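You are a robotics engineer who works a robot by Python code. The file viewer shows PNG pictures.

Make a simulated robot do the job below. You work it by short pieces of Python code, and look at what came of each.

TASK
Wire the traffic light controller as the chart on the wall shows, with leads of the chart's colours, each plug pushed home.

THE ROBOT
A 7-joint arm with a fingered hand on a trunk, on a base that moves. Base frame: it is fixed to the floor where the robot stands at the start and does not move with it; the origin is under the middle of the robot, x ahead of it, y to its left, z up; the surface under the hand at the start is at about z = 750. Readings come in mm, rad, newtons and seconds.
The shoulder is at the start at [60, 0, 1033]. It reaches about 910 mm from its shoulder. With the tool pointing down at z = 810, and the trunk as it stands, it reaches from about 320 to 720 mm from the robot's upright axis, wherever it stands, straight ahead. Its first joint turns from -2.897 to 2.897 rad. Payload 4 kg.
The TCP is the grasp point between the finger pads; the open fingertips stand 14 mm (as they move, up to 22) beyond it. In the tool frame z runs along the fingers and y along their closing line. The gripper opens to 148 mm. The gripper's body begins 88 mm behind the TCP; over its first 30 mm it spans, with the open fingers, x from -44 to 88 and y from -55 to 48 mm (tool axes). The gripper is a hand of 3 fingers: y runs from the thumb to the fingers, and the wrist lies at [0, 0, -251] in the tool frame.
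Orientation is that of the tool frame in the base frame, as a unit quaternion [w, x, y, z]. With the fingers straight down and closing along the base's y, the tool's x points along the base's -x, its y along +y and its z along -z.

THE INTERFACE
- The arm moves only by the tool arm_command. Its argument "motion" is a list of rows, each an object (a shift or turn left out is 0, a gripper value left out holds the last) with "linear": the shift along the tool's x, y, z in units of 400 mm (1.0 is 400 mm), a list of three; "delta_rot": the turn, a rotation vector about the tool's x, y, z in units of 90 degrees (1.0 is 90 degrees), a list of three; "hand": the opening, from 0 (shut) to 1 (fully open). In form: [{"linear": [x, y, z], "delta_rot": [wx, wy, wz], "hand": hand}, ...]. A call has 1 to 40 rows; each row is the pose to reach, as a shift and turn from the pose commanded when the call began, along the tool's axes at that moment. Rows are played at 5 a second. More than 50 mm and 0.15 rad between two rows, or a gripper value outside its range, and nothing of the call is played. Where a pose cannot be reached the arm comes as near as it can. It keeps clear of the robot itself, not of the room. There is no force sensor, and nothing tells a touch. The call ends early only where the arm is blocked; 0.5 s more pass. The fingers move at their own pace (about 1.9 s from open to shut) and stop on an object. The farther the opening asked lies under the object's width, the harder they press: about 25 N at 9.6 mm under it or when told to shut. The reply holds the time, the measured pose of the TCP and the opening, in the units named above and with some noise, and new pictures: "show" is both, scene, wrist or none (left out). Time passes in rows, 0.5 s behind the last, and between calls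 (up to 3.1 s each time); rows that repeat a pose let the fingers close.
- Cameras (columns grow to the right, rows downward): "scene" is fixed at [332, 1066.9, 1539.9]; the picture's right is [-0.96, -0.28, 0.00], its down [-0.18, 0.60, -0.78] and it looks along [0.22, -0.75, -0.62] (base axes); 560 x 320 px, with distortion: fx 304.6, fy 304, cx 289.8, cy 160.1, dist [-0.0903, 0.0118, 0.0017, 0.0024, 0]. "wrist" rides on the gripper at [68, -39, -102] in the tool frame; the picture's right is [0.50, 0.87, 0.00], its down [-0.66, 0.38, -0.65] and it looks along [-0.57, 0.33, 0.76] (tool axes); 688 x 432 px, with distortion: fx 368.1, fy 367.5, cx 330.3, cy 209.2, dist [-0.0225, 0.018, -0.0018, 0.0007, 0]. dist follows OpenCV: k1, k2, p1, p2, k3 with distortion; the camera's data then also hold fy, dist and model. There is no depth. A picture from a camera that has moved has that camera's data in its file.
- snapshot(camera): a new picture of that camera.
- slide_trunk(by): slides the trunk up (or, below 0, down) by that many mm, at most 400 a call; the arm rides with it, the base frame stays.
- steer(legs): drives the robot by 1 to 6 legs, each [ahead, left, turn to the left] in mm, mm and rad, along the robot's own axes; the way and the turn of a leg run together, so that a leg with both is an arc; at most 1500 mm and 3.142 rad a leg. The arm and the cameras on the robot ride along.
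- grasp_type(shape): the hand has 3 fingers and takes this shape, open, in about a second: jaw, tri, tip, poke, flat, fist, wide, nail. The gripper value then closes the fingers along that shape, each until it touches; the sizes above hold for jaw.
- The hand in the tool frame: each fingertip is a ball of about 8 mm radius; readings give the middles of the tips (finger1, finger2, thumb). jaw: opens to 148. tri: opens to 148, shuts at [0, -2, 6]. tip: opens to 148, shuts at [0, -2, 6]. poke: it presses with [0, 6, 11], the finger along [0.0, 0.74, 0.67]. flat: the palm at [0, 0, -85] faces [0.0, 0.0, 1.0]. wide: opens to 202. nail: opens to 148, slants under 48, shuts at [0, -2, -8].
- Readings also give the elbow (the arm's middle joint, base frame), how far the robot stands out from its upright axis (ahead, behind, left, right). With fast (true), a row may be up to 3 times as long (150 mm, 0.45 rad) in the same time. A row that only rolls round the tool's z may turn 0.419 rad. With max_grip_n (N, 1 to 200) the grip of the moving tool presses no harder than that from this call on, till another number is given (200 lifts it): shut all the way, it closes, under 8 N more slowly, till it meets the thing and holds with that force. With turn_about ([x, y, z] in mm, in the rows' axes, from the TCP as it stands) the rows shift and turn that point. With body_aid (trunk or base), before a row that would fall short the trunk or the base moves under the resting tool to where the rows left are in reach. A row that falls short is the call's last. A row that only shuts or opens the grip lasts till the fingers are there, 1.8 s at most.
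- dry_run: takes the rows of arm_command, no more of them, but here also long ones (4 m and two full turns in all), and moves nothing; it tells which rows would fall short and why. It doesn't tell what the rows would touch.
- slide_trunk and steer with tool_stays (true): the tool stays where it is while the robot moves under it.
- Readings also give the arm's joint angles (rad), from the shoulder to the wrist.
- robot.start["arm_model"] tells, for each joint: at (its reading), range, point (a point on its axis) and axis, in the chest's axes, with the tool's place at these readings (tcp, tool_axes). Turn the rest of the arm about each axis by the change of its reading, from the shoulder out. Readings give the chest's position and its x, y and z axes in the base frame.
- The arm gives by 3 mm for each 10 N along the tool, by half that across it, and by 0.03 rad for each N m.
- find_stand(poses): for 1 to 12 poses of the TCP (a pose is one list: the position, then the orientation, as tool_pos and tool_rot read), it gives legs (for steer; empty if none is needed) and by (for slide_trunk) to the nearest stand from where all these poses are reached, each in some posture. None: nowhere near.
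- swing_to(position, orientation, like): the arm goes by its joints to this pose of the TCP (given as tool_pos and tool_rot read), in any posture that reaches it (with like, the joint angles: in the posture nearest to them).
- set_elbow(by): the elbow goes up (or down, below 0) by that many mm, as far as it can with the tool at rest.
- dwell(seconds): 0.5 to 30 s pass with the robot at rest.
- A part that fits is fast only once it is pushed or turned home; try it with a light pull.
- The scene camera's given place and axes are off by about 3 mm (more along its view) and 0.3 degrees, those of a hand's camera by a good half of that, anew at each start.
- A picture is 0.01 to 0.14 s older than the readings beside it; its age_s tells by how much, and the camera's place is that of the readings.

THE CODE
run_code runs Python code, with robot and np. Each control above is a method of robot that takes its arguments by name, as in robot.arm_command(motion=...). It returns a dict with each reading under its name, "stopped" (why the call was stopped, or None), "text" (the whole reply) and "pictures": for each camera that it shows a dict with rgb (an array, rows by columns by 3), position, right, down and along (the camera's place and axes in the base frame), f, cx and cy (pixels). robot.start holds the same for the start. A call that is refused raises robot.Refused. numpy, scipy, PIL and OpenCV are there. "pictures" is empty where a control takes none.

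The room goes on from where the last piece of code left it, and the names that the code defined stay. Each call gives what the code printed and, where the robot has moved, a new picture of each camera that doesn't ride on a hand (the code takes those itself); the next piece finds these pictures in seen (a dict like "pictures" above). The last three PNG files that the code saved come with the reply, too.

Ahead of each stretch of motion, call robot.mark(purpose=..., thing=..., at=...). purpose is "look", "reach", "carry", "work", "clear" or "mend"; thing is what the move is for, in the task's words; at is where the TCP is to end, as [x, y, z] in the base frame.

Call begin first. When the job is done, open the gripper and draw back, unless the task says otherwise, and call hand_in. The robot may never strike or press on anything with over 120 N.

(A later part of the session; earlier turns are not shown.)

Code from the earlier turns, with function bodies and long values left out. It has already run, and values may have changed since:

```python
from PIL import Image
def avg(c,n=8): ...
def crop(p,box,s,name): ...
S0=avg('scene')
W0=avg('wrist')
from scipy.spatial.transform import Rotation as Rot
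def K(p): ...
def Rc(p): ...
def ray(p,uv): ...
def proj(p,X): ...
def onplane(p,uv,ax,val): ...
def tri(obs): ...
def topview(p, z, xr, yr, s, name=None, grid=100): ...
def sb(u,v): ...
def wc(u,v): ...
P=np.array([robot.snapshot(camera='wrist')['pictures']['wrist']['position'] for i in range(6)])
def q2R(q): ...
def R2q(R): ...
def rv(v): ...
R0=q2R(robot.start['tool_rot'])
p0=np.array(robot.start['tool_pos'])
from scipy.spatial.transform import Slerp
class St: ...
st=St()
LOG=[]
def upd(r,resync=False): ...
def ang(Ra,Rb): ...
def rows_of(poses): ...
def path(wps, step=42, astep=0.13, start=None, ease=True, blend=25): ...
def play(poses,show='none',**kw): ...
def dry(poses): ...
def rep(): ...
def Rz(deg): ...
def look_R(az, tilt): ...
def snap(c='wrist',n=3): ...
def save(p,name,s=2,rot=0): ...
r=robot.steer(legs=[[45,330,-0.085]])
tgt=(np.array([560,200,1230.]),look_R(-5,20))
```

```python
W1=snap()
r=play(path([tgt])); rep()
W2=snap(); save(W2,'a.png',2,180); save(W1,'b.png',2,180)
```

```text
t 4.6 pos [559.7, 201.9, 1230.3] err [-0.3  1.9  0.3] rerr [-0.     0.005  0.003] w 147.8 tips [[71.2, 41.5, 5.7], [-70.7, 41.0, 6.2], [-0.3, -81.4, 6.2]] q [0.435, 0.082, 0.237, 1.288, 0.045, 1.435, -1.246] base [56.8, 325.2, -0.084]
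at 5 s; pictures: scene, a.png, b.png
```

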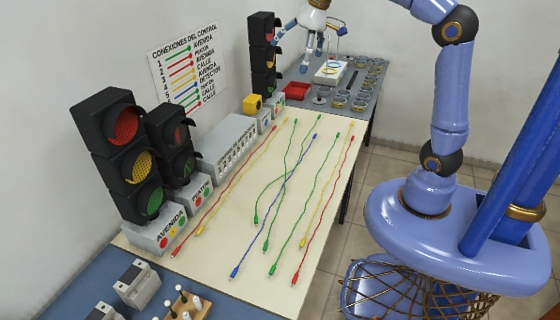

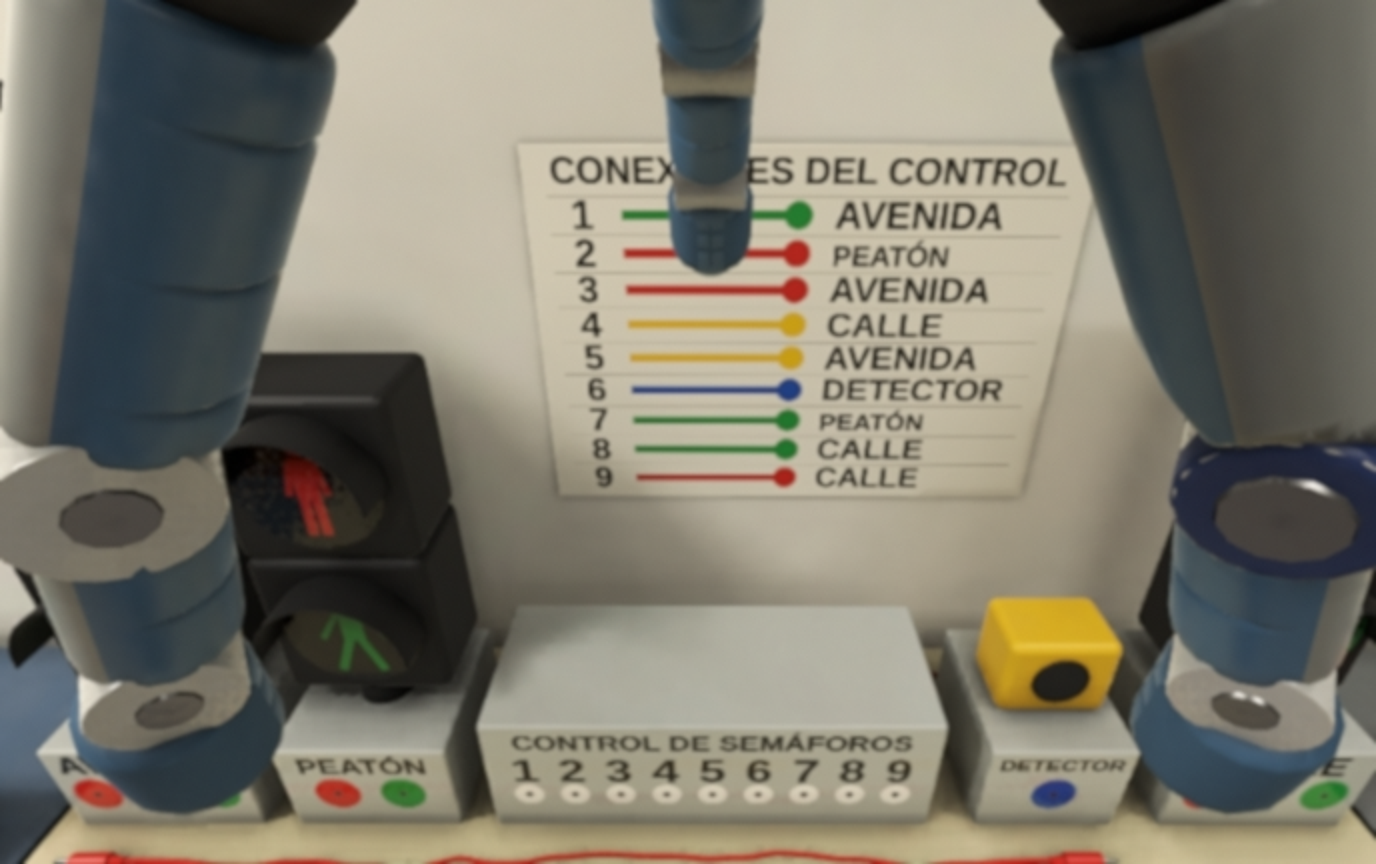

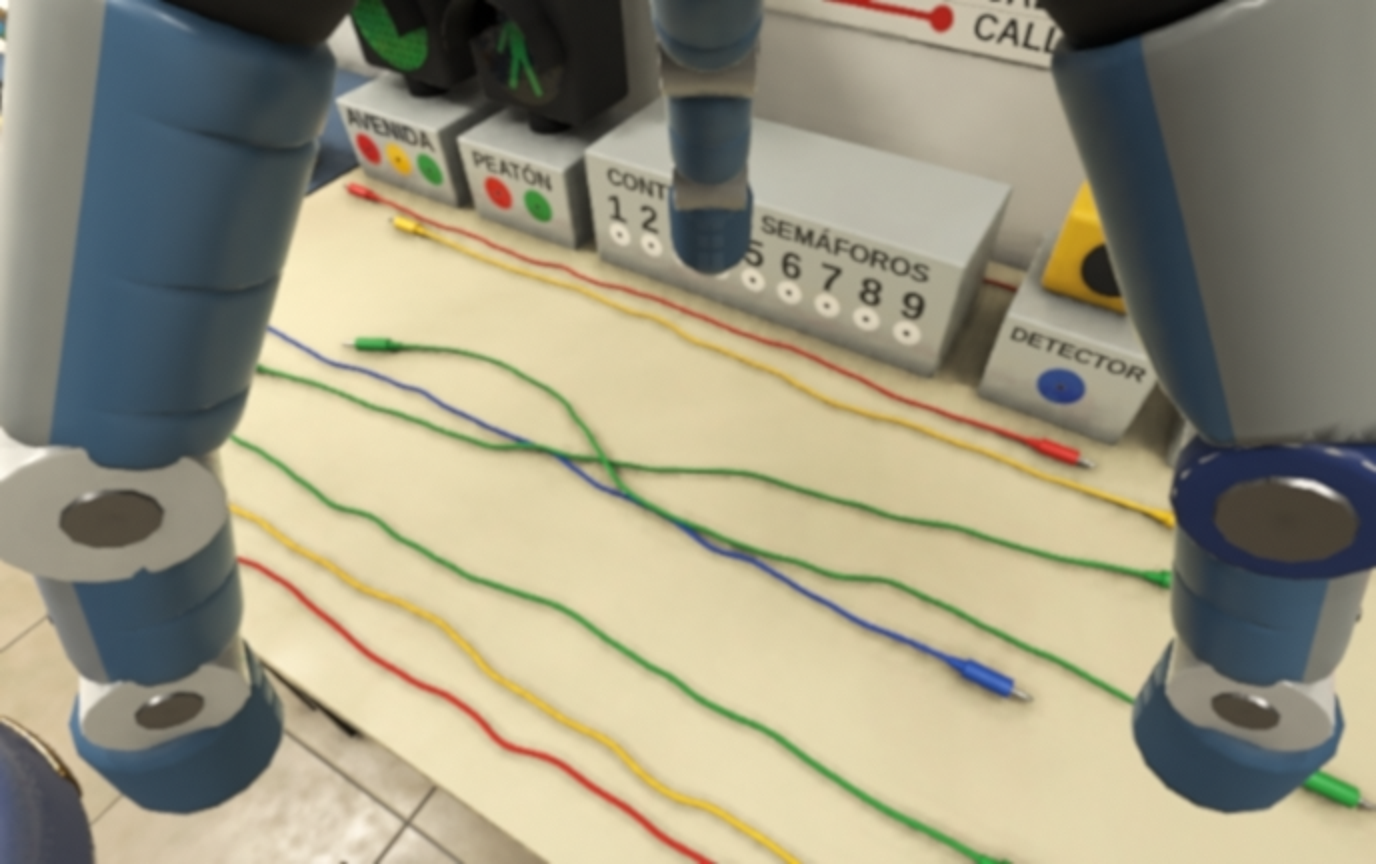

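```python
def cropr(p,box,s,name):
    # box in the 180-turned picture, pixel units of the original
    a=p['rgb'][::-1,::-1]
    return crop(a,box,s,name)
def un(u,v,box=(0,0),s=2):
    x=box[0]+(u+.5)/s-.5; y=box[1]+(v+.5)/s-.5
    return (687-x,431-y)
cropr(W1,(440,80,560,200),8,'a.png')
cropr(W2,(200,270,620,420),3.5,'b.png')
print(onplane(W1,[un(985,281),un(1015,289)],2,752))
for n,a,b in [('ctl top front R',(946,727),(952,251)),('ctl top back R',(908,607),(1010,187)),('ctl top front L',(479,727),(587,154)),('ctl bottom R',(927,820),(934,372)),('det top front L',(980,756),(1008,318)),('s9',(895,795),(906,333)),('s1',(529,794),(619,234)),('det',(1053,795),(1060,386)),('pe r',(338,793),(498,193)),('pe g',(403,793),(537,207)),('av r',(98,794),(368,150))]:
    print(n,*tri([(W2,un(*a)),(W1,un(*b))]))
crop(W0,(150,250,400,432),6,'c.png')
```

```text
[[948.8895895   -2.52323959 752.        ]
 [948.66097091 -30.66381913 752.        ]]
ctl top front R [776.75126021  21.1640189  886.01659468] [array([ 0.5, -0.8]), array([-0.9,  0.6])]
ctl top back R [915.51553343   0.92064044 867.55242823] [array([ 0.6, -0.8]), array([-1. ,  0.7])]
ctl top front L [826.71639172 346.18547419 859.42123436] [array([ 0.4, -0.5]), array([-0.4,  0.3])]
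ctl bottom R [790.40843411  10.46090727 763.65104084] [array([-0.1,  0.1]), array([ 0.1, -0.1])]
det top front L [801.88280699 -27.25164661 823.04811532] [array([-0.9,  1.4]), array([ 1.5, -1. ])]
s9 [792.93707913  39.59989443 793.11808511] [array([ 0.2, -0.4]), array([-0.4,  0.3])]
s1 [819.00055362 317.4509898  791.02788715] [array([ 0.3, -0.3]), array([-0.3,  0.2])]
det [781.99079818 -80.34389842 794.14517383] [array([ 0.2, -0.3]), array([-0.3,  0.2])]
pe r [833.2809243  464.1539275  789.25789869] [array([ 0.3, -0.3]), array([-0.3,  0.1])]
pe g [829.12478353 414.77841676 788.74689525] [array([ 0.5, -0.6]), array([-0.4,  0.2])]
av r [851.49078442 649.62582689 785.75867148] [array([ 0.5, -0.4]), array([-0.3,  0.1])]
at 5 s; pictures: a.png, b.png, c.png
```

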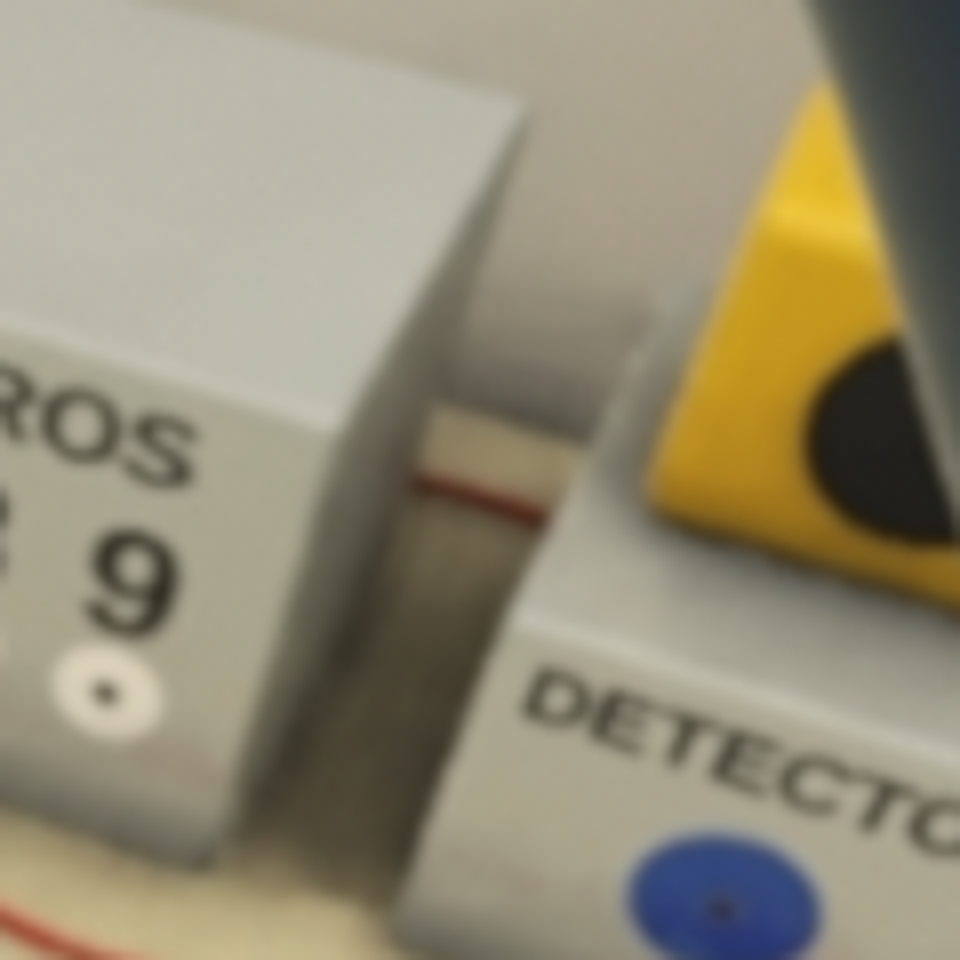

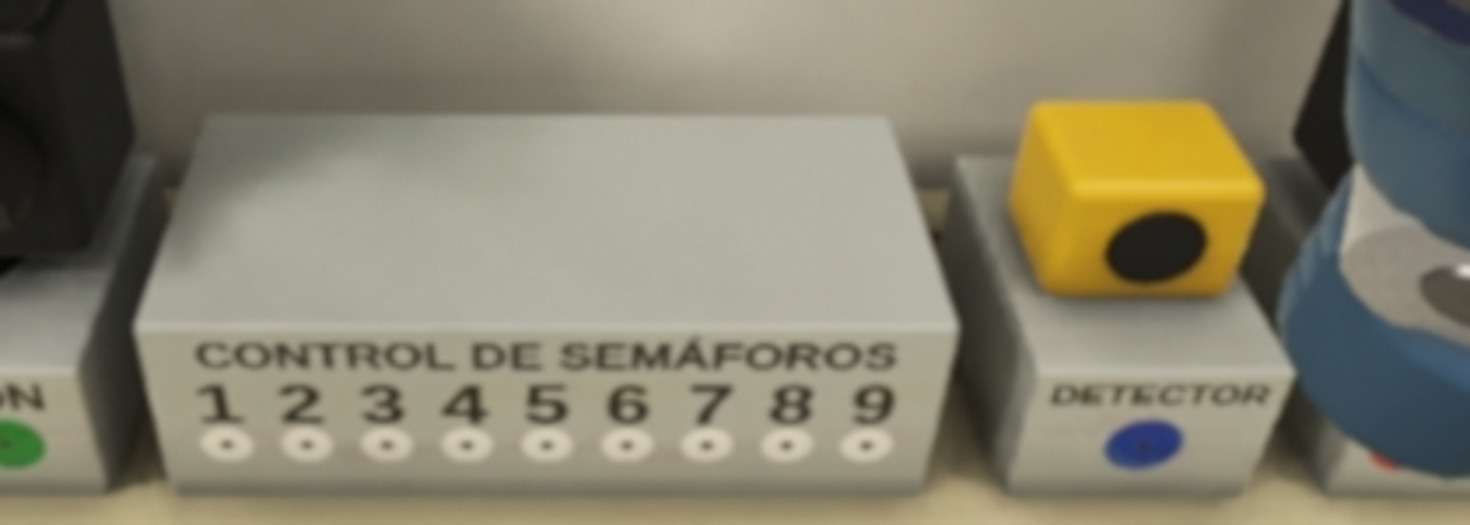

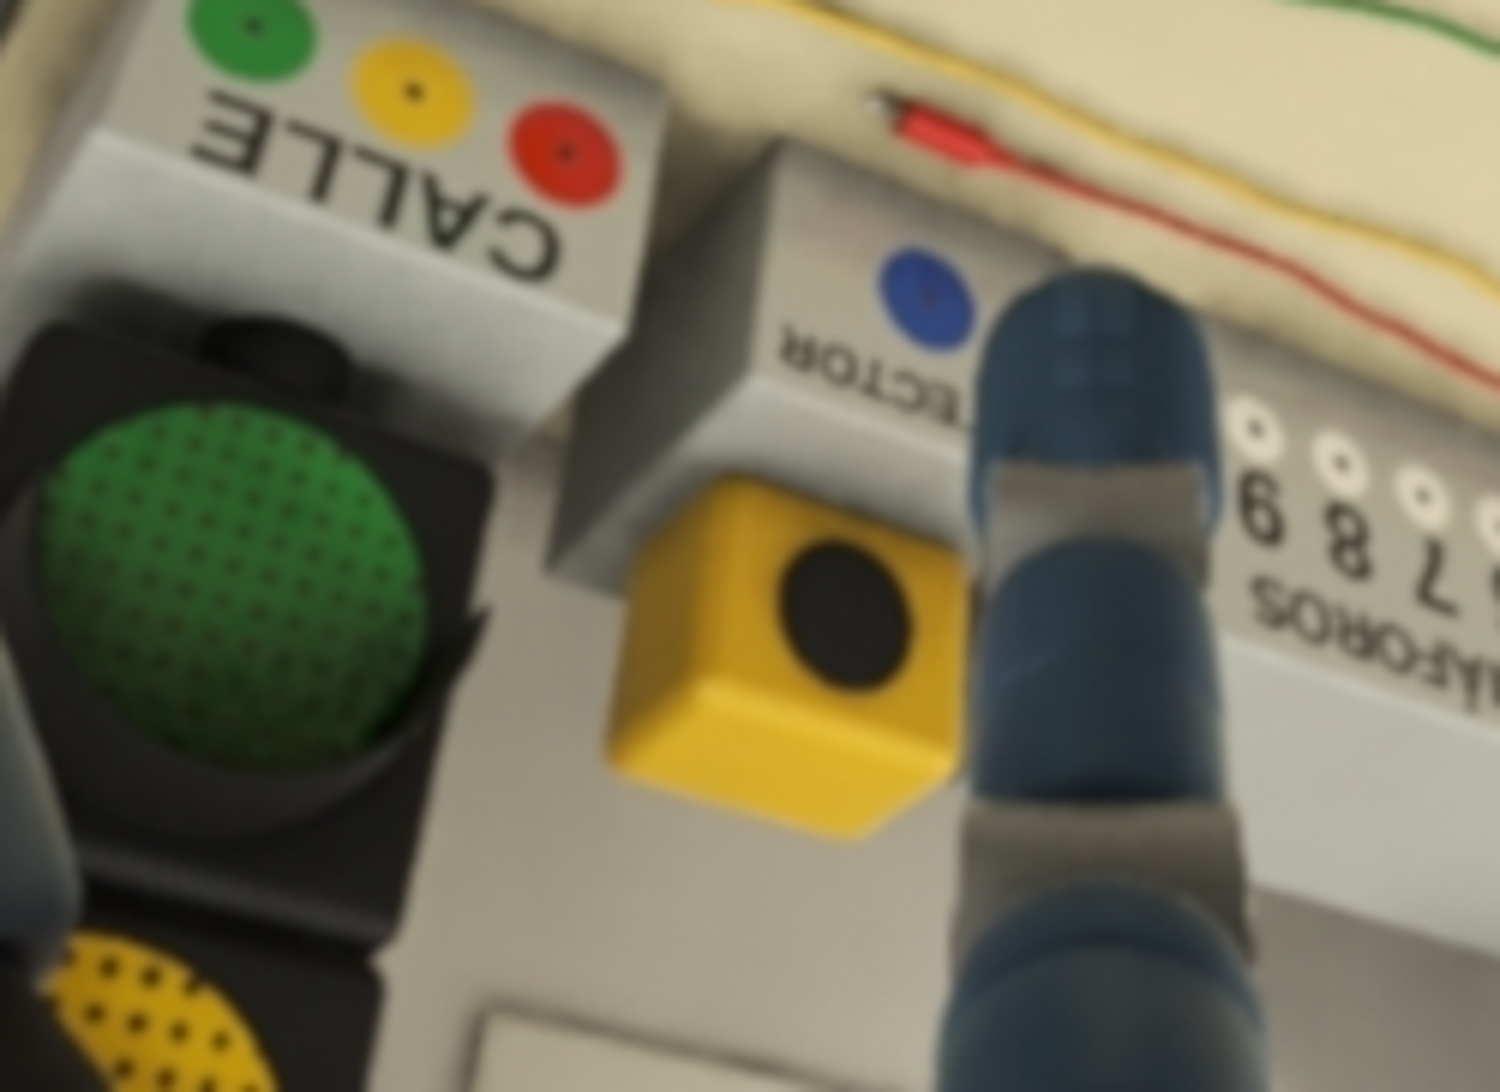

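```python
for W,l in [(W0,robot.start),(W1,LOG[0]),(W2,LOG[1])]:
    R=q2R(l['tool_rot']); print(np.round(R.T@(W['position']-l['tool_pos']),2), np.round((Rc(W)@R).ravel(),4))
TH=-0.0855
RT=rv([0,0,TH])
def T2B(t): return RT@np.array(t,float)
def B2T(b): return np.array(b,float)@RT
def sa(u,v): return (135+(u+.5)/9-.5,10+(v+.5)/9-.5)
for n,a,b in [('dot1',sa(486,342),un(799,215)),('dot3',sa(512,478),un(795,290)),('dot6',sa(547,667),un(789,390)),('dot9',sa(582,843),un(784,477)),('ctl back R',sb(455,116),un(908,607)),('ctl front R',sb(583,140),un(946,727)),('ctl front L',sb(370,370),un(479,727)),('ctl bot L',sb(388,480),un(500,820)),('s1',sb(403,427),un(529,794)),('s9',sb(573,227),un(895,795)),('av r',sb(117,768),un(98,794))]:
    X,e=tri([(S0,a),(W2,b)]); print(n,np.round(B2T(X),1),e)
print(B2T(onplane(W1,[un(430,400,(440,80),8),un(580,440,(440,80),8),un(420,480,(440,80),8),un(545,520,(440,80),8)],2,751)))
print(B2T(onplane(S0,[(110,242),(296,319),(369,120)],2,750)))
print(B2T(onplane(W1,[un(1010,187),un(952,251),un(587,154)],2,857)))
```

```text
[  66.8   -38.4  -100.88] [ 0.5002  0.8659  0.0017 -0.6549  0.3796 -0.6535 -0.5665  0.3258  0.7569]
[  67.15  -38.31 -101.77] [ 0.4999  0.8661  0.003  -0.6548  0.3802 -0.6532 -0.5669  0.3246  0.7572]
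[  66.88  -41.77 -102.25] [ 0.4996  0.8663  0.0024 -0.6538  0.3789 -0.6549 -0.5682  0.3257  0.7557]
dot1 [1003.7  180.6 1179.6] [array([0.1, 0.3]), array([-0.2,  0.7])]
dot3 [1003.3  180.5 1120.9] [array([0.1, 0.3]), array([-0.1,  0.6])]
dot6 [1003.2  180.8 1033.2] [array([0.2, 0.4]), array([-0.2,  0.9])]
dot9 [1002.4  180.9  945.8] [array([0.2, 0.3]), array([-0.1,  0.7])]
ctl back R [925.5  73.8 858.7] [array([0.1, 0.2]), array([-0. ,  0.5])]
ctl front R [794.3  77.  862.8] [array([0.2, 0.2]), array([0.1, 1. ])]
ctl front L [795.6 415.  860.5] [array([0.2, 0.2]), array([-0.1,  0.8])]
ctl bot L [797.6 415.5 751.7] [array([0.6, 0.5]), array([-0.2,  2. ])]
s1 [796.7 388.3 783.9] [array([0.4, 0.3]), array([-0.1,  1.3])]
s9 [794.4 104.9 788.1] [array([0.5, 0.4]), array([0.3, 2.1])]
av r [796.5 722.7 783. ] [array([0.2, 0.2]), array([-0.2,  0.6])]
[[982.41453523  86.79641613 751.        ]
 [984.71461103  50.49219628 751.        ]
 [949.06445881  79.59605514 751.        ]
 [948.75346734  49.5717841  751.        ]]
[[ 986.94661172  771.90772858  750.        ]
 [ 350.32001231  768.10421616  750.        ]
 [ 350.96164572 -281.16473856  750.        ]]
[[929.08973978  82.01722788 857.        ]
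 [814.99938746  95.14951891 857.        ]
 [796.56216387 418.6250324  857.        ]]
at 5 s; pictures: none, as the robot has not moved
```

```python
S1=avg('scene',4)
crop(S1,(300,100,560,320),5,'a.png')
print(st.r['text'])
for z in (700,750,800,850): print(z,np.round(onplane(S0,[(387.5,156),(400,178),(420,189),(500,211),(400,136),(440,131)],2,z)).tolist(), np.round(onplane(S1,[(362.5,213)],2,z)))
for z in (100,200,300,400): print(z,np.round(onplane(S0,[(359,233),(364,225),(366,278),(420,215),(435,200)],2,z)).tolist())
```

```text
time_s: 4.6
tool_pos: [559.7, 201.9, 1230.3]
tool_rot: [0.167, 0.295, 0.94, 0.037]
grip_width: 147.8
shape: jaw
fingertips: [[71.2, 41.5, 5.7], [-70.7, 41.0, 6.2], [-0.3, -81.4, 6.2]]
joint angles: [0.435, 0.082, 0.237, 1.288, 0.045, 1.435, -1.246]
elbow: [178.3, 296.2, 1367.8]
joints allow a turn about the tool's z of: [4.189, -1.745]
trunk travel left (down, up): [-468.0, 122.0]
robot x, y, heading: [56.8, 325.2, -0.084]
stands out: [599.0, 313.0, 329.0, 297.0]
chest position: [58.5, 326.1, 1030.8]
chest axes: [[0.9964, -0.0848, -0.0001], [0.0848, 0.9964, 0.0], [0.0001, 0.0, 1.0]]
700 [[216.0, -100.0, 700.0], [159.0, 39.0, 700.0], [80.0, 85.0, 700.0], [-218.0, 124.0, 700.0], [162.0, -287.0, 700.0], [-40.0, -398.0, 700.0]] [[290. 277. 700.]]
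750 [[223.0, -31.0, 750.0], [170.0, 100.0, 750.0], [95.0, 143.0, 750.0], [-185.0, 181.0, 750.0], [173.0, -206.0, 750.0], [-18.0, -311.0, 750.0]] [[292. 324. 750.]]
800 [[230.0, 39.0, 800.0], [180.0, 161.0, 800.0], [110.0, 202.0, 800.0], [-153.0, 237.0, 800.0], [183.0, -126.0, 800.0], [4.0, -224.0, 800.0]] [[295. 371. 800.]]
850 [[237.0, 108.0, 850.0], [190.0, 223.0, 850.0], [125.0, 260.0, 850.0], [-120.0, 293.0, 850.0], [193.0, -45.0, 850.0], [27.0, -137.0, 850.0]] [[297. 418. 850.]]
100 [[263.0, -124.0, 100.0], [241.0, -193.0, 100.0], [192.0, 159.0, 100.0], [-92.0, -370.0, 100.0], [-195.0, -535.0, 100.0]]
200 [[267.0, -41.0, 200.0], [247.0, -105.0, 200.0], [202.0, 222.0, 200.0], [-63.0, -270.0, 200.0], [-158.0, -424.0, 200.0]]
300 [[272.0, 42.0, 300.0], [253.0, -18.0, 300.0], [212.0, 285.0, 300.0], [-33.0, -170.0, 300.0], [-122.0, -313.0, 300.0]]
400 [[277.0, 124.0, 400.0], [260.0, 70.0, 400.0], [221.0, 348.0, 400.0], [-4.0, -71.0, 400.0], [-85.0, -201.0, 400.0]]
at 5 s; pictures: a.png
```

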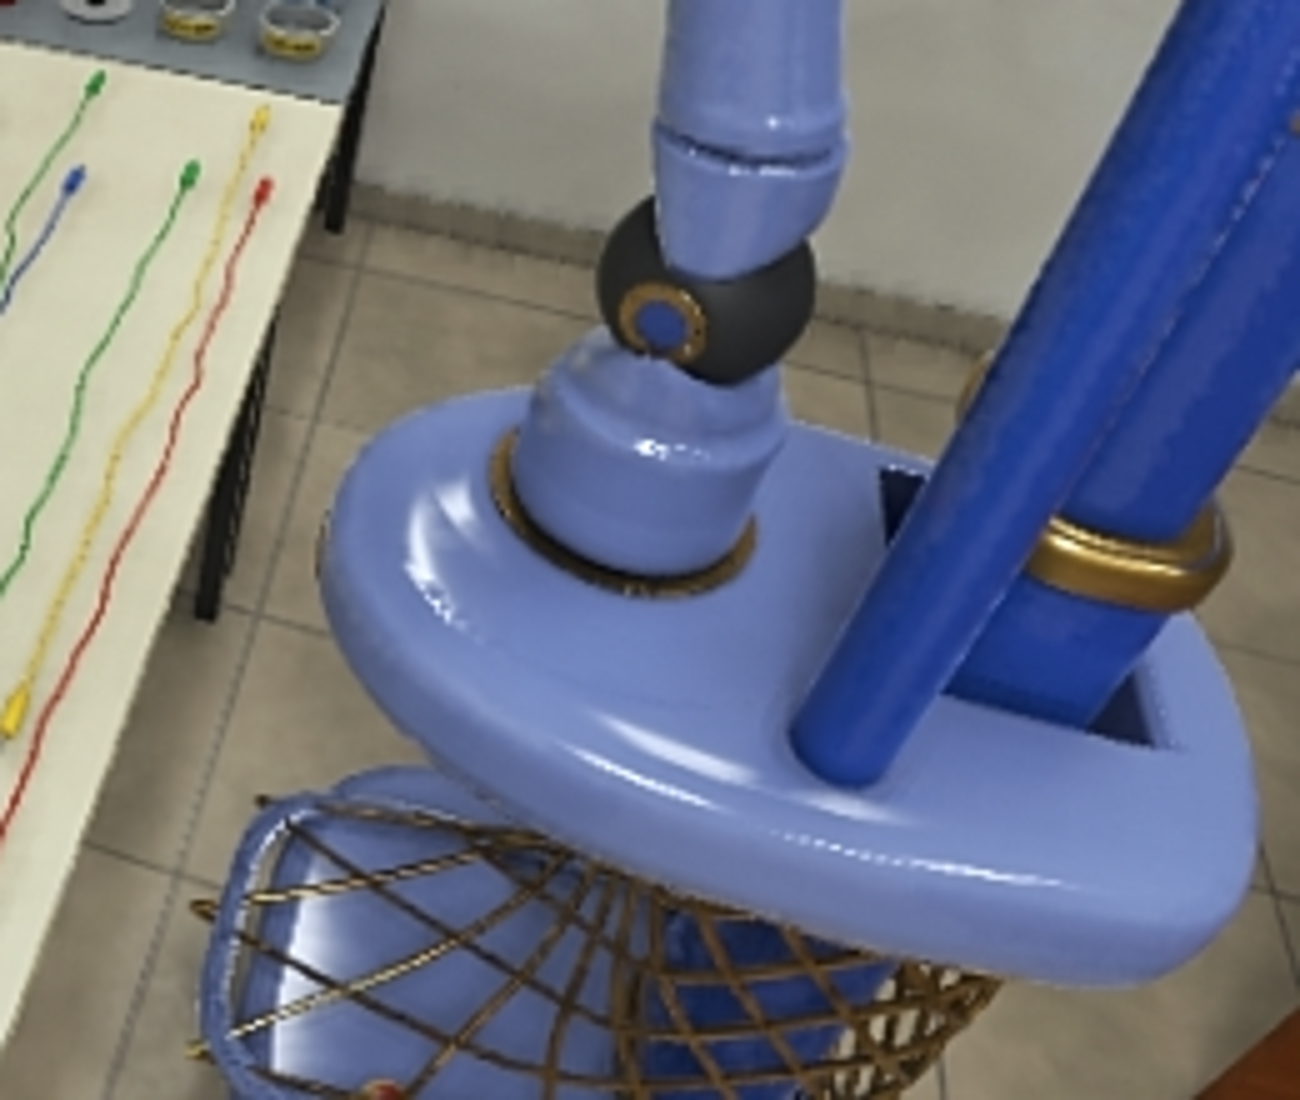

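```python
CAM=np.array([68,-39,-102.])
def base_T():
    b=st.r['robot x, y, heading']; return B2T([b[0],b[1],0])[:2],b[2]
def go_base(u,v,**kw):
    b=st.r['robot x, y, heading']; d=T2B([u,v,0])-[b[0],b[1],0]; d=rv([0,0,-b[2]])@d
    r=robot.steer(legs=[[float(d[0]),float(d[1]),float(TH-b[2])]],**kw); upd(r,True); return r
Rv=look_R(175.1,-41); pv=T2B([915,246,1230])-Rv@CAM
print(B2T(pv))
robot.mark(purpose='look',thing='the red lead behind the controller',at=pv.tolist())
r=robot.slide_trunk(by=100); upd(r,True)
go_base(125,270); rep()
mid=(st.p*0.5+pv*0.5+np.array([-40,0,0]), rv(RT@[0,-0.5,0])@look_R(-95,0))
pp=path([mid,(pv,Rv)]); print(len(pp),dry(pp))
```

```text
[ 922.75654741  246.22484533 1101.59133434]
t 7.9 pos [648.2, 131.9, 1329.8] err [0. 0. 0.] rerr [0. 0. 0.] w 147.8 tips [[71.2, 41.5, 5.7], [-70.7, 41.0, 6.2], [-0.3, -81.4, 6.2]] q [0.45, 0.082, 0.251, 1.288, 0.047, 1.433, -1.25] base [150.3, 260.4, -0.089]
26 every row is in reach
fingertips at the last pose, as now bent (base frame): [[970.0, 92.0, 1124.0], [883.0, 171.0, 1044.0], [982.0, 234.0, 1124.0]]
at 8 s; pictures: scene
```

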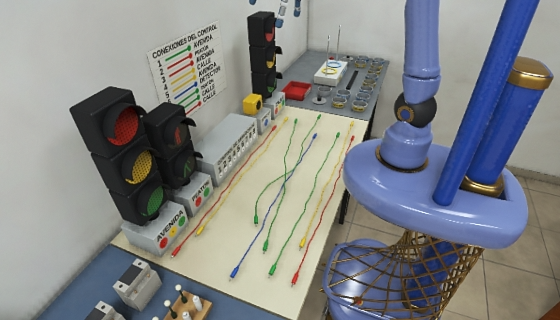

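```python
HP=np.array([[79,49,14],[-79,49,14],[0,-90,14],[95,-55,-102],[80,-20,-90],[55,-65,-90],[90,-52,-130],[44,48,-88],[-44,48,-88],[0,-55,-88]],float)
mx=max(B2T(p+HP@R.T)[:,0].max() for p,R,h in pp); print(mx)
if mx<985:
    play(pp); rep()
    W3=snap(); save(W3,'a.png',2,0)
    R=st.mR; print(np.round(R.T@(W3['position']-st.mp),2))
```

```text
965.9049520950869
t 13.7 pos [942.0, 166.5, 1101.5] err [ 1.6 -0.  -0.1] rerr [-0.     0.002  0.002] w 147.8 tips [[71.2, 41.5, 5.7], [-70.7, 41.0, 6.2], [-0.3, -81.4, 6.2]] q [-0.07, 0.752, -0.201, 1.138, 0.297, 0.56, 1.869] base [149.9, 260.6, -0.089]
[  67.43  -39.4  -101.7 ]
at 14 s; pictures: scene, a.png
```

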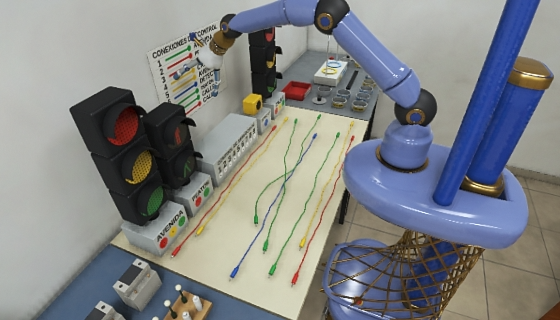

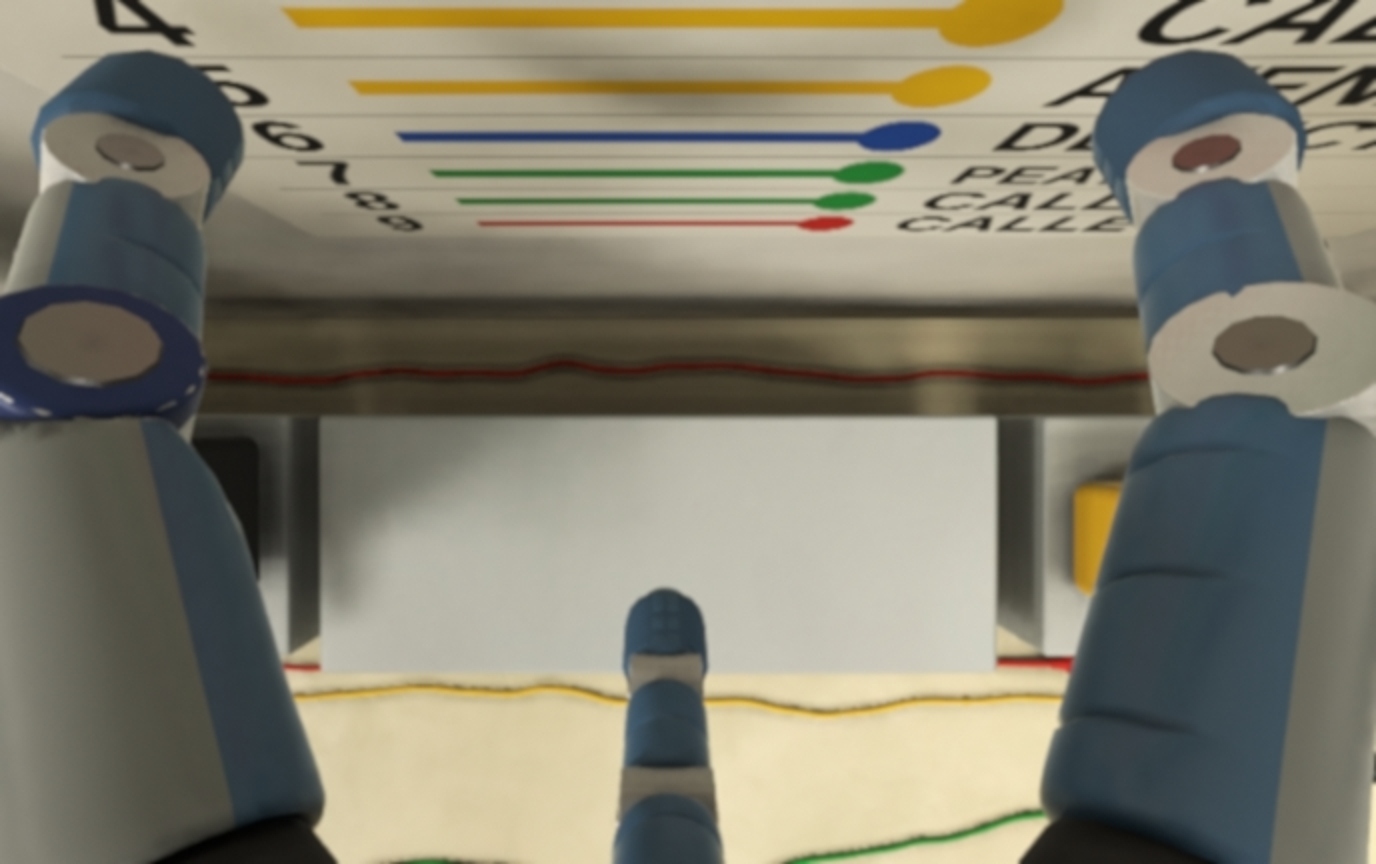

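```python
robot.mark(purpose='look',thing='the plugs of the red lead behind the controller',at=st.p.tolist())
r=robot.grasp_type(shape='nail'); upd(r); print(r['text'])
play([(st.p,st.R,24/148)]); rep()
W4=snap(); save(W4,'a.png',2,0)
```

```text
time_s: 14.6
tool_pos: [941.9, 166.6, 1101.4]
tool_rot: [-0.075, 0.894, -0.28, 0.341]
grip_width: 147.8
shape: nail
fingertips: [[71.2, 41.5, 5.7], [-70.7, 41.0, 6.2], [-0.3, -81.4, 6.2]]
joint angles: [-0.07, 0.75, -0.201, 1.14, 0.295, 0.559, 1.869]
elbow: [466.0, 240.5, 1354.7]
trunk travel left (down, up): [-568.0, 22.0]
robot x, y, heading: [149.9, 260.6, -0.089]
stands out: [846.0, 325.0, 329.0, 290.0]
chest position: [148.5, 259.1, 1133.0]
chest axes: [[0.9961, -0.0886, -0.0001], [0.0886, 0.9961, -0.0001], [0.0001, 0.0001, 1.0]]
t 17.6 pos [941.9, 166.6, 1101.4] err [ 1.5  0.1 -0.2] rerr [-0.002  0.002  0.001] w 23.2 tips [[15.9, 9.0, -9.1], [-16.2, 8.7, -9.0], [-0.1, -19.7, -9.1]] q [-0.07, 0.75, -0.201, 1.14, 0.295, 0.56, 1.869] base [149.9, 260.6, -0.089]
at 18 s; pictures: scene, a.png
```

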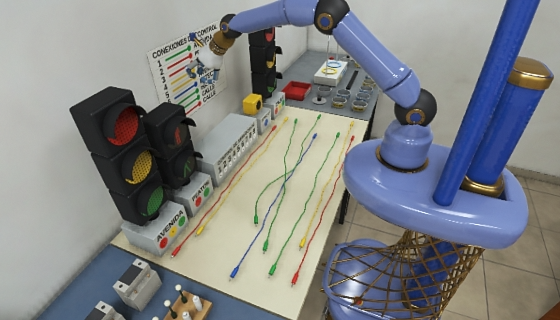

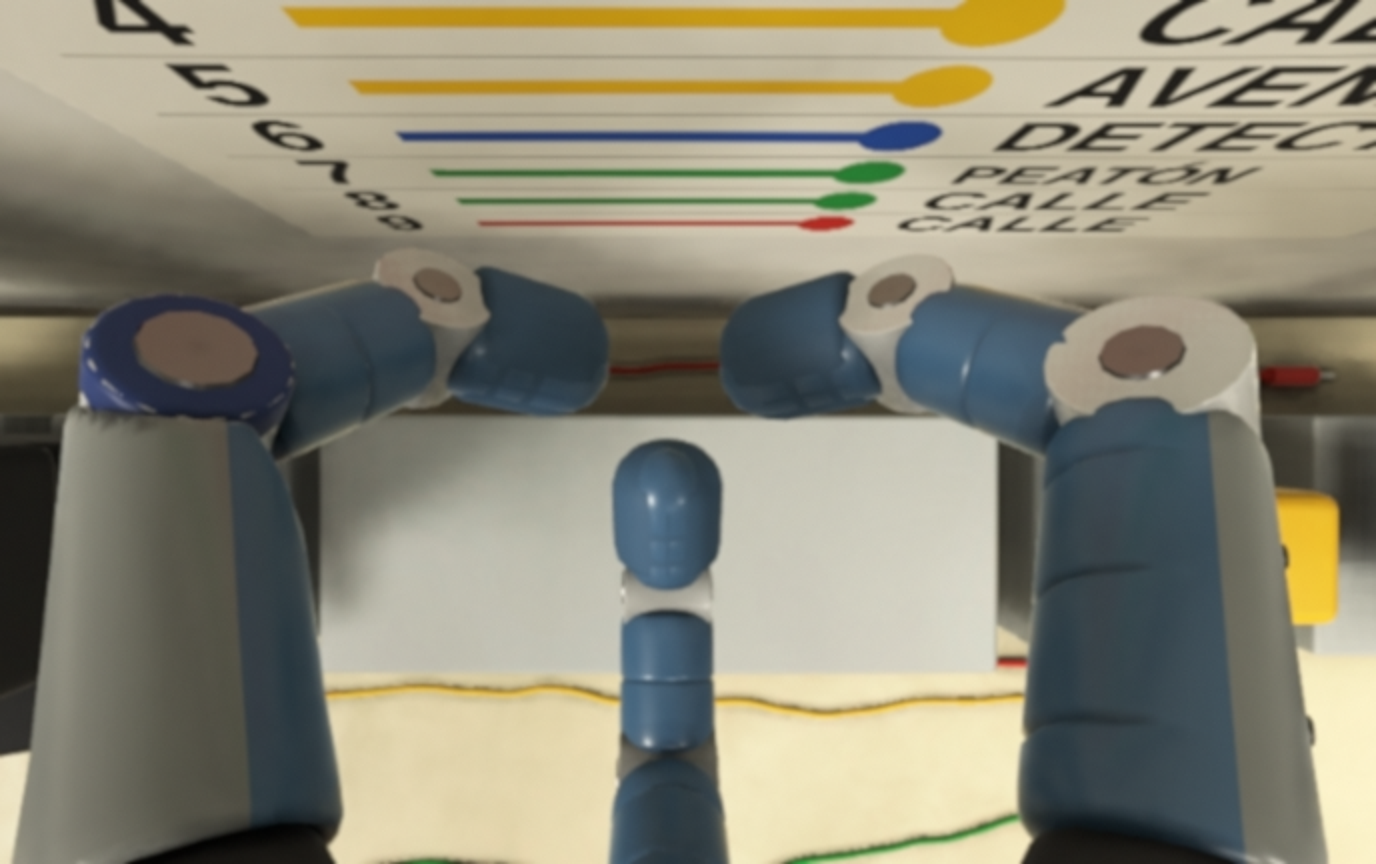

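```python
CR=np.mean([Rc(W)@q2R(l['tool_rot']) for W,l in [(W0,robot.start),(W1,LOG[0]),(W2,LOG[1])]],0)
print(CR)
CR=np.array([[0.5,0.866,0],[-0.6547,0.378,-0.6547],[-0.567,0.3273,0.7559]])
def toolcam(W): 
    p=dict(W); p['position']=np.array([67.55,-39,-102.]); p['right'],p['down'],p['along']=CR; return p
TC=toolcam(W4)
def hub(uv,az,off):
    e=np.array([np.cos(np.radians(az)),np.sin(np.radians(az)),0]); n=np.array([-e[1],e[0],0])
    if n@TC['position']<0: n=-n
    d=ray(TC,[((uv[0]+.5)/2-.5,(uv[1]+.5)/2-.5)])[0]; t=(off-n@TC['position'])/(n@d); X=TC['position']+t*d
    return np.round([X@e,X[2],t],1)
for off in (8,10):
  print(off,'open f1',hub((1264,345),30,off),hub((1206,153),30,off),'th',hub((90,343),-90,off),hub((130,153),-90,off))
  print(off,'nail f1',hub((1142,352),30,off),hub((892,290),30,off),'th',hub((196,347),-90,off),hub((437,285),-90,off))
tips=np.array(st.r['fingertips']); print(proj(TC,tips)*2)
print(B2T(onplane(W4,[(1265/2,376/2),(1320/2,376/2),(1336/2,376/2),(80/2,376/2)],2,756)))
print(B2T(onplane(W3,[(x/2,y/2) for x,y in [(210,377),(300,380),(400,371),(500,374),(565,364),(620,370),(700,367),(800,374),(870,378),(950,373),(1100,380),(700,317)]],2,752)).round(1))
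print(B2T(onplane(W3,[(x/2,y/2) for x,y in [(320,417),(996,417),(320,672),(996,672)]],2,860)).round(1))
cropr(W1,(460,315,530,365),14,'b.png')
crop(W0,(305,25,375,80),14,'c.png')
```

```text
[[ 0.49990286  0.8660781   0.00234677]
 [-0.65450384  0.37955347 -0.65388288]
 [-0.56720457  0.32534183  0.75659132]]
8 open f1 [ 66.6 -48.4  84.7] [ 77.5 -17.7 110.2] th [ 65.  -47.   85.2] [ 76.8 -16.6 110.8]
8 nail f1 [ 58.6 -43.9  85.5] [ 40.1 -16.9 103.9] th [ 57.9 -42.5  86.2] [ 39.6 -15.2 105.3]
10 open f1 [ 65.7 -50.2  81.9] [ 76.2 -20.5 106.5] th [ 64.1 -48.8  82.3] [ 75.5 -19.5 107. ]
10 nail f1 [ 58.  -45.9  82.6] [ 40.  -19.7 100.4] th [ 57.3 -44.5  83.4] [ 39.6 -18.1 101.8]
[[761.21912779 361.82473894]
 [657.49906858 484.31237516]
 [551.05450977 359.30028534]]
[[ 944.52363159 -145.18840408  756.        ]
 [ 944.4524944  -180.53831327  756.        ]
 [ 944.42677098 -190.75893062  756.        ]
 [ 943.38800544  621.87862939  756.        ]]
[[943.6 540.3 752. ]
 [941.7 481.2 752. ]
 [947.7 415.7 752. ]
 [945.8 350.5 752. ]
 [952.4 308.2 752. ]
 [948.5 272.5 752. ]
 [950.5 220.7 752. ]
 [946.  155.7 752. ]
 [943.4 110.2 752. ]
 [946.7  58.  752. ]
 [942.1 -40.3 752. ]
 [983.  220.7 752. ]]
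[[917.4 418.  860. ]
 [917.7  77.4 860. ]
 [788.3 418.4 860. ]
 [788.6  76.9 860. ]]
at 18 s; pictures: b.png, c.png
```

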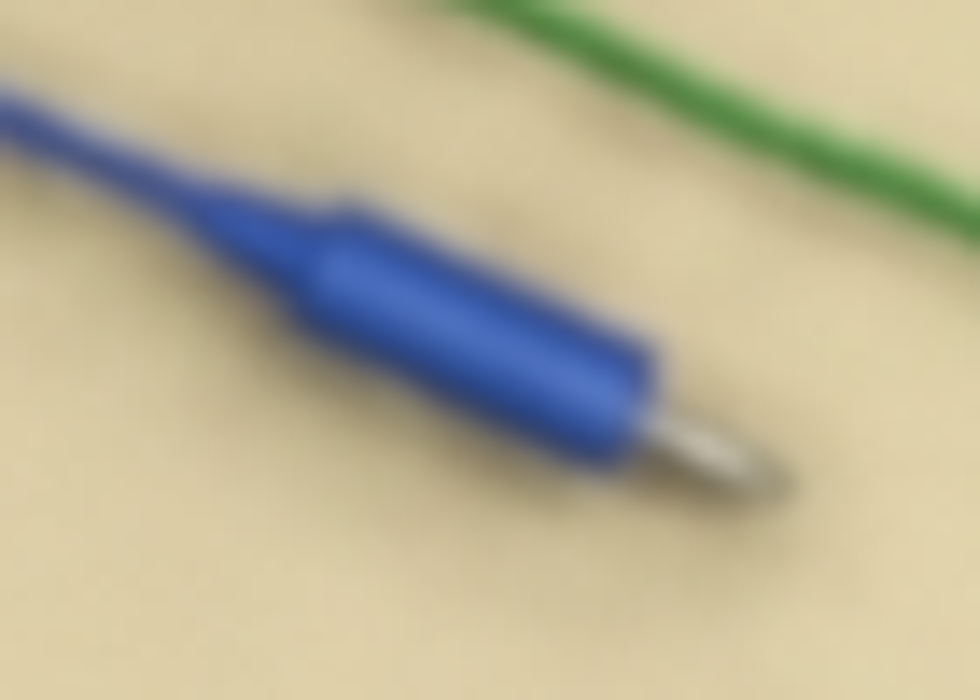

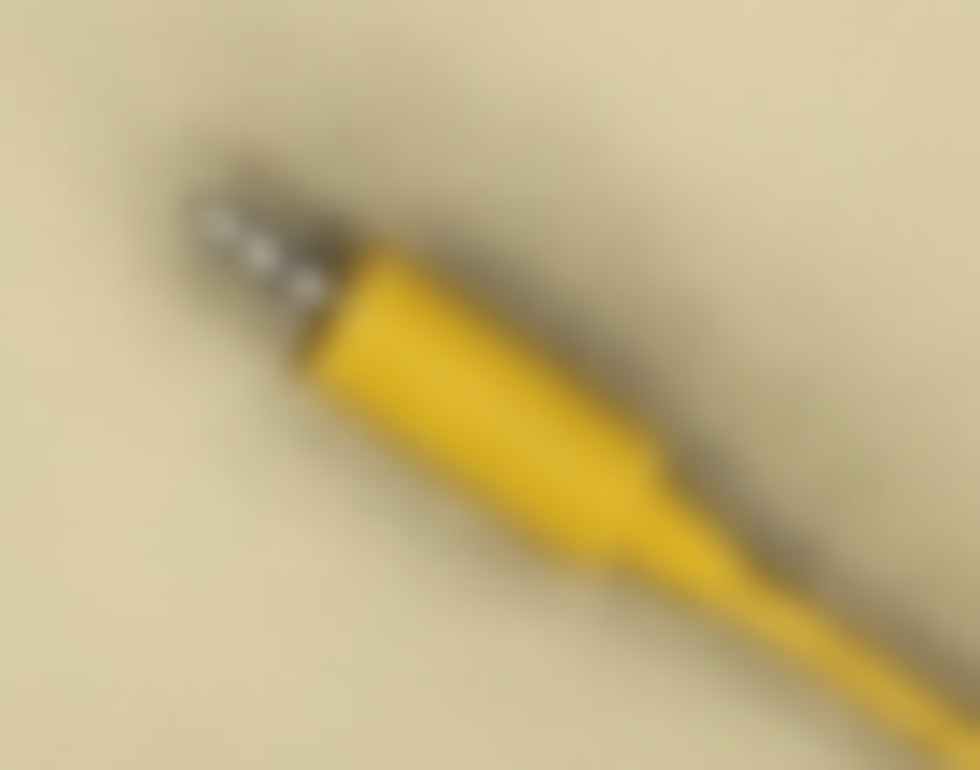

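```python
def blob(p,uv,rad,mode='col'):
    # centroid of the patch that is like the colour round uv
    a=p['rgb']; u,v=uv; x0=max(int(u-rad),0); y0=max(int(v-rad),0)
    sub=a[y0:int(v+rad)+2,x0:int(u+rad)+2].astype(np.float32)
    return sub,x0,y0
def w3(u,v): return ((u+.5)/2-.5,(v+.5)/2-.5)
for n,a,b in [('dot5',un(791,358),w3(941,87)),('dot6',un(789,390),w3(901,136)),('dot7',un(787,420),w3(870,172)),('dot8',un(786,449),w3(846,201)),('dot9',un(784,477),w3(825,223)),
  ('l5',un(630,358),w3(353,88)),('l6',un(632,390),w3(398,137)),('l9',un(637,477),w3(479,224)),
  ('ctl back R',un(908,607),w3(996,417)),('ctl back L',un(517,607),w3(320,417)),('ctl front R',un(946,727),w3(996,672)),('ctl front L',un(479,727),w3(320,672)),
  ('det back L',un(945,630),w3(1044,417)),('det front L',un(980,756),w3(1044,656)),('head back L',un(989,599),w3(1075,487)),('head front L',un(1005,648),w3(1075,595))]:
    X,e=tri([(W2,a),(W3,b)]); print(n,np.round(B2T(X),1),e)
crop(W4,(480,140,688,380),5,'a.png')
crop(W3,(480,140,688,380),5,'b.png')
crop(W3,(0,140,208,380),5,'c.png')
```

```text
dot5 [ 991.3  183.1 1065.7] [array([ 0.6, -0.2]), array([ 2.4, -0.5])]
dot6 [ 991.4  182.9 1036.9] [array([ 0.4, -0.1]), array([ 1.4, -0.2])]
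dot7 [ 991.4  183.1 1008.6] [array([ 0.3, -0.1]), array([ 1. , -0.1])]
dot8 [991.2 182.8 980. ] [array([ 0.5, -0.1]), array([ 1.3, -0.1])]
dot9 [991.4 183.3 950.9] [array([ 0.6, -0.1]), array([ 1.4, -0.1])]
l5 [ 990.3  314.5 1066.5] [array([0.4, 0.2]), array([1.6, 0.4])]
l6 [ 990.5  314.6 1037.6] [array([0.5, 0.2]), array([1.7, 0.3])]
l9 [990.6 314.6 951.6] [array([0.4, 0.1]), array([1.1, 0.1])]
ctl back R [918.   77.6 863.4] [array([ 0.8, -0.3]), array([ 1.6, -0.1])]
ctl back L [917.7 415.8 864.1] [array([0.3, 0.1]), array([0.5, 0. ])]
ctl front R [790.6  78.8 865.1] [array([ 0.4, -0.1]), array([0.6, 0. ])]
ctl front L [790.6 414.4 865.6] [array([1. , 0.3]), array([ 1.7, -0.1])]
det back L [918.1  40.4 836.9] [array([ 0.4, -0.2]), array([ 0.8, -0. ])]
det front L [789.7  45.2 837.1] [array([-2.5,  1. ]), array([-4.1, -0.2])]
head back L [885.   37.8 894. ] [array([ 9.7, -3.9]), array([20.5,  0.7])]
head front L [834.1  39.5 892.1] [array([ 8.9, -3.4]), array([17.2,  1.5])]
at 18 s; pictures: a.png, b.png, c.png
```

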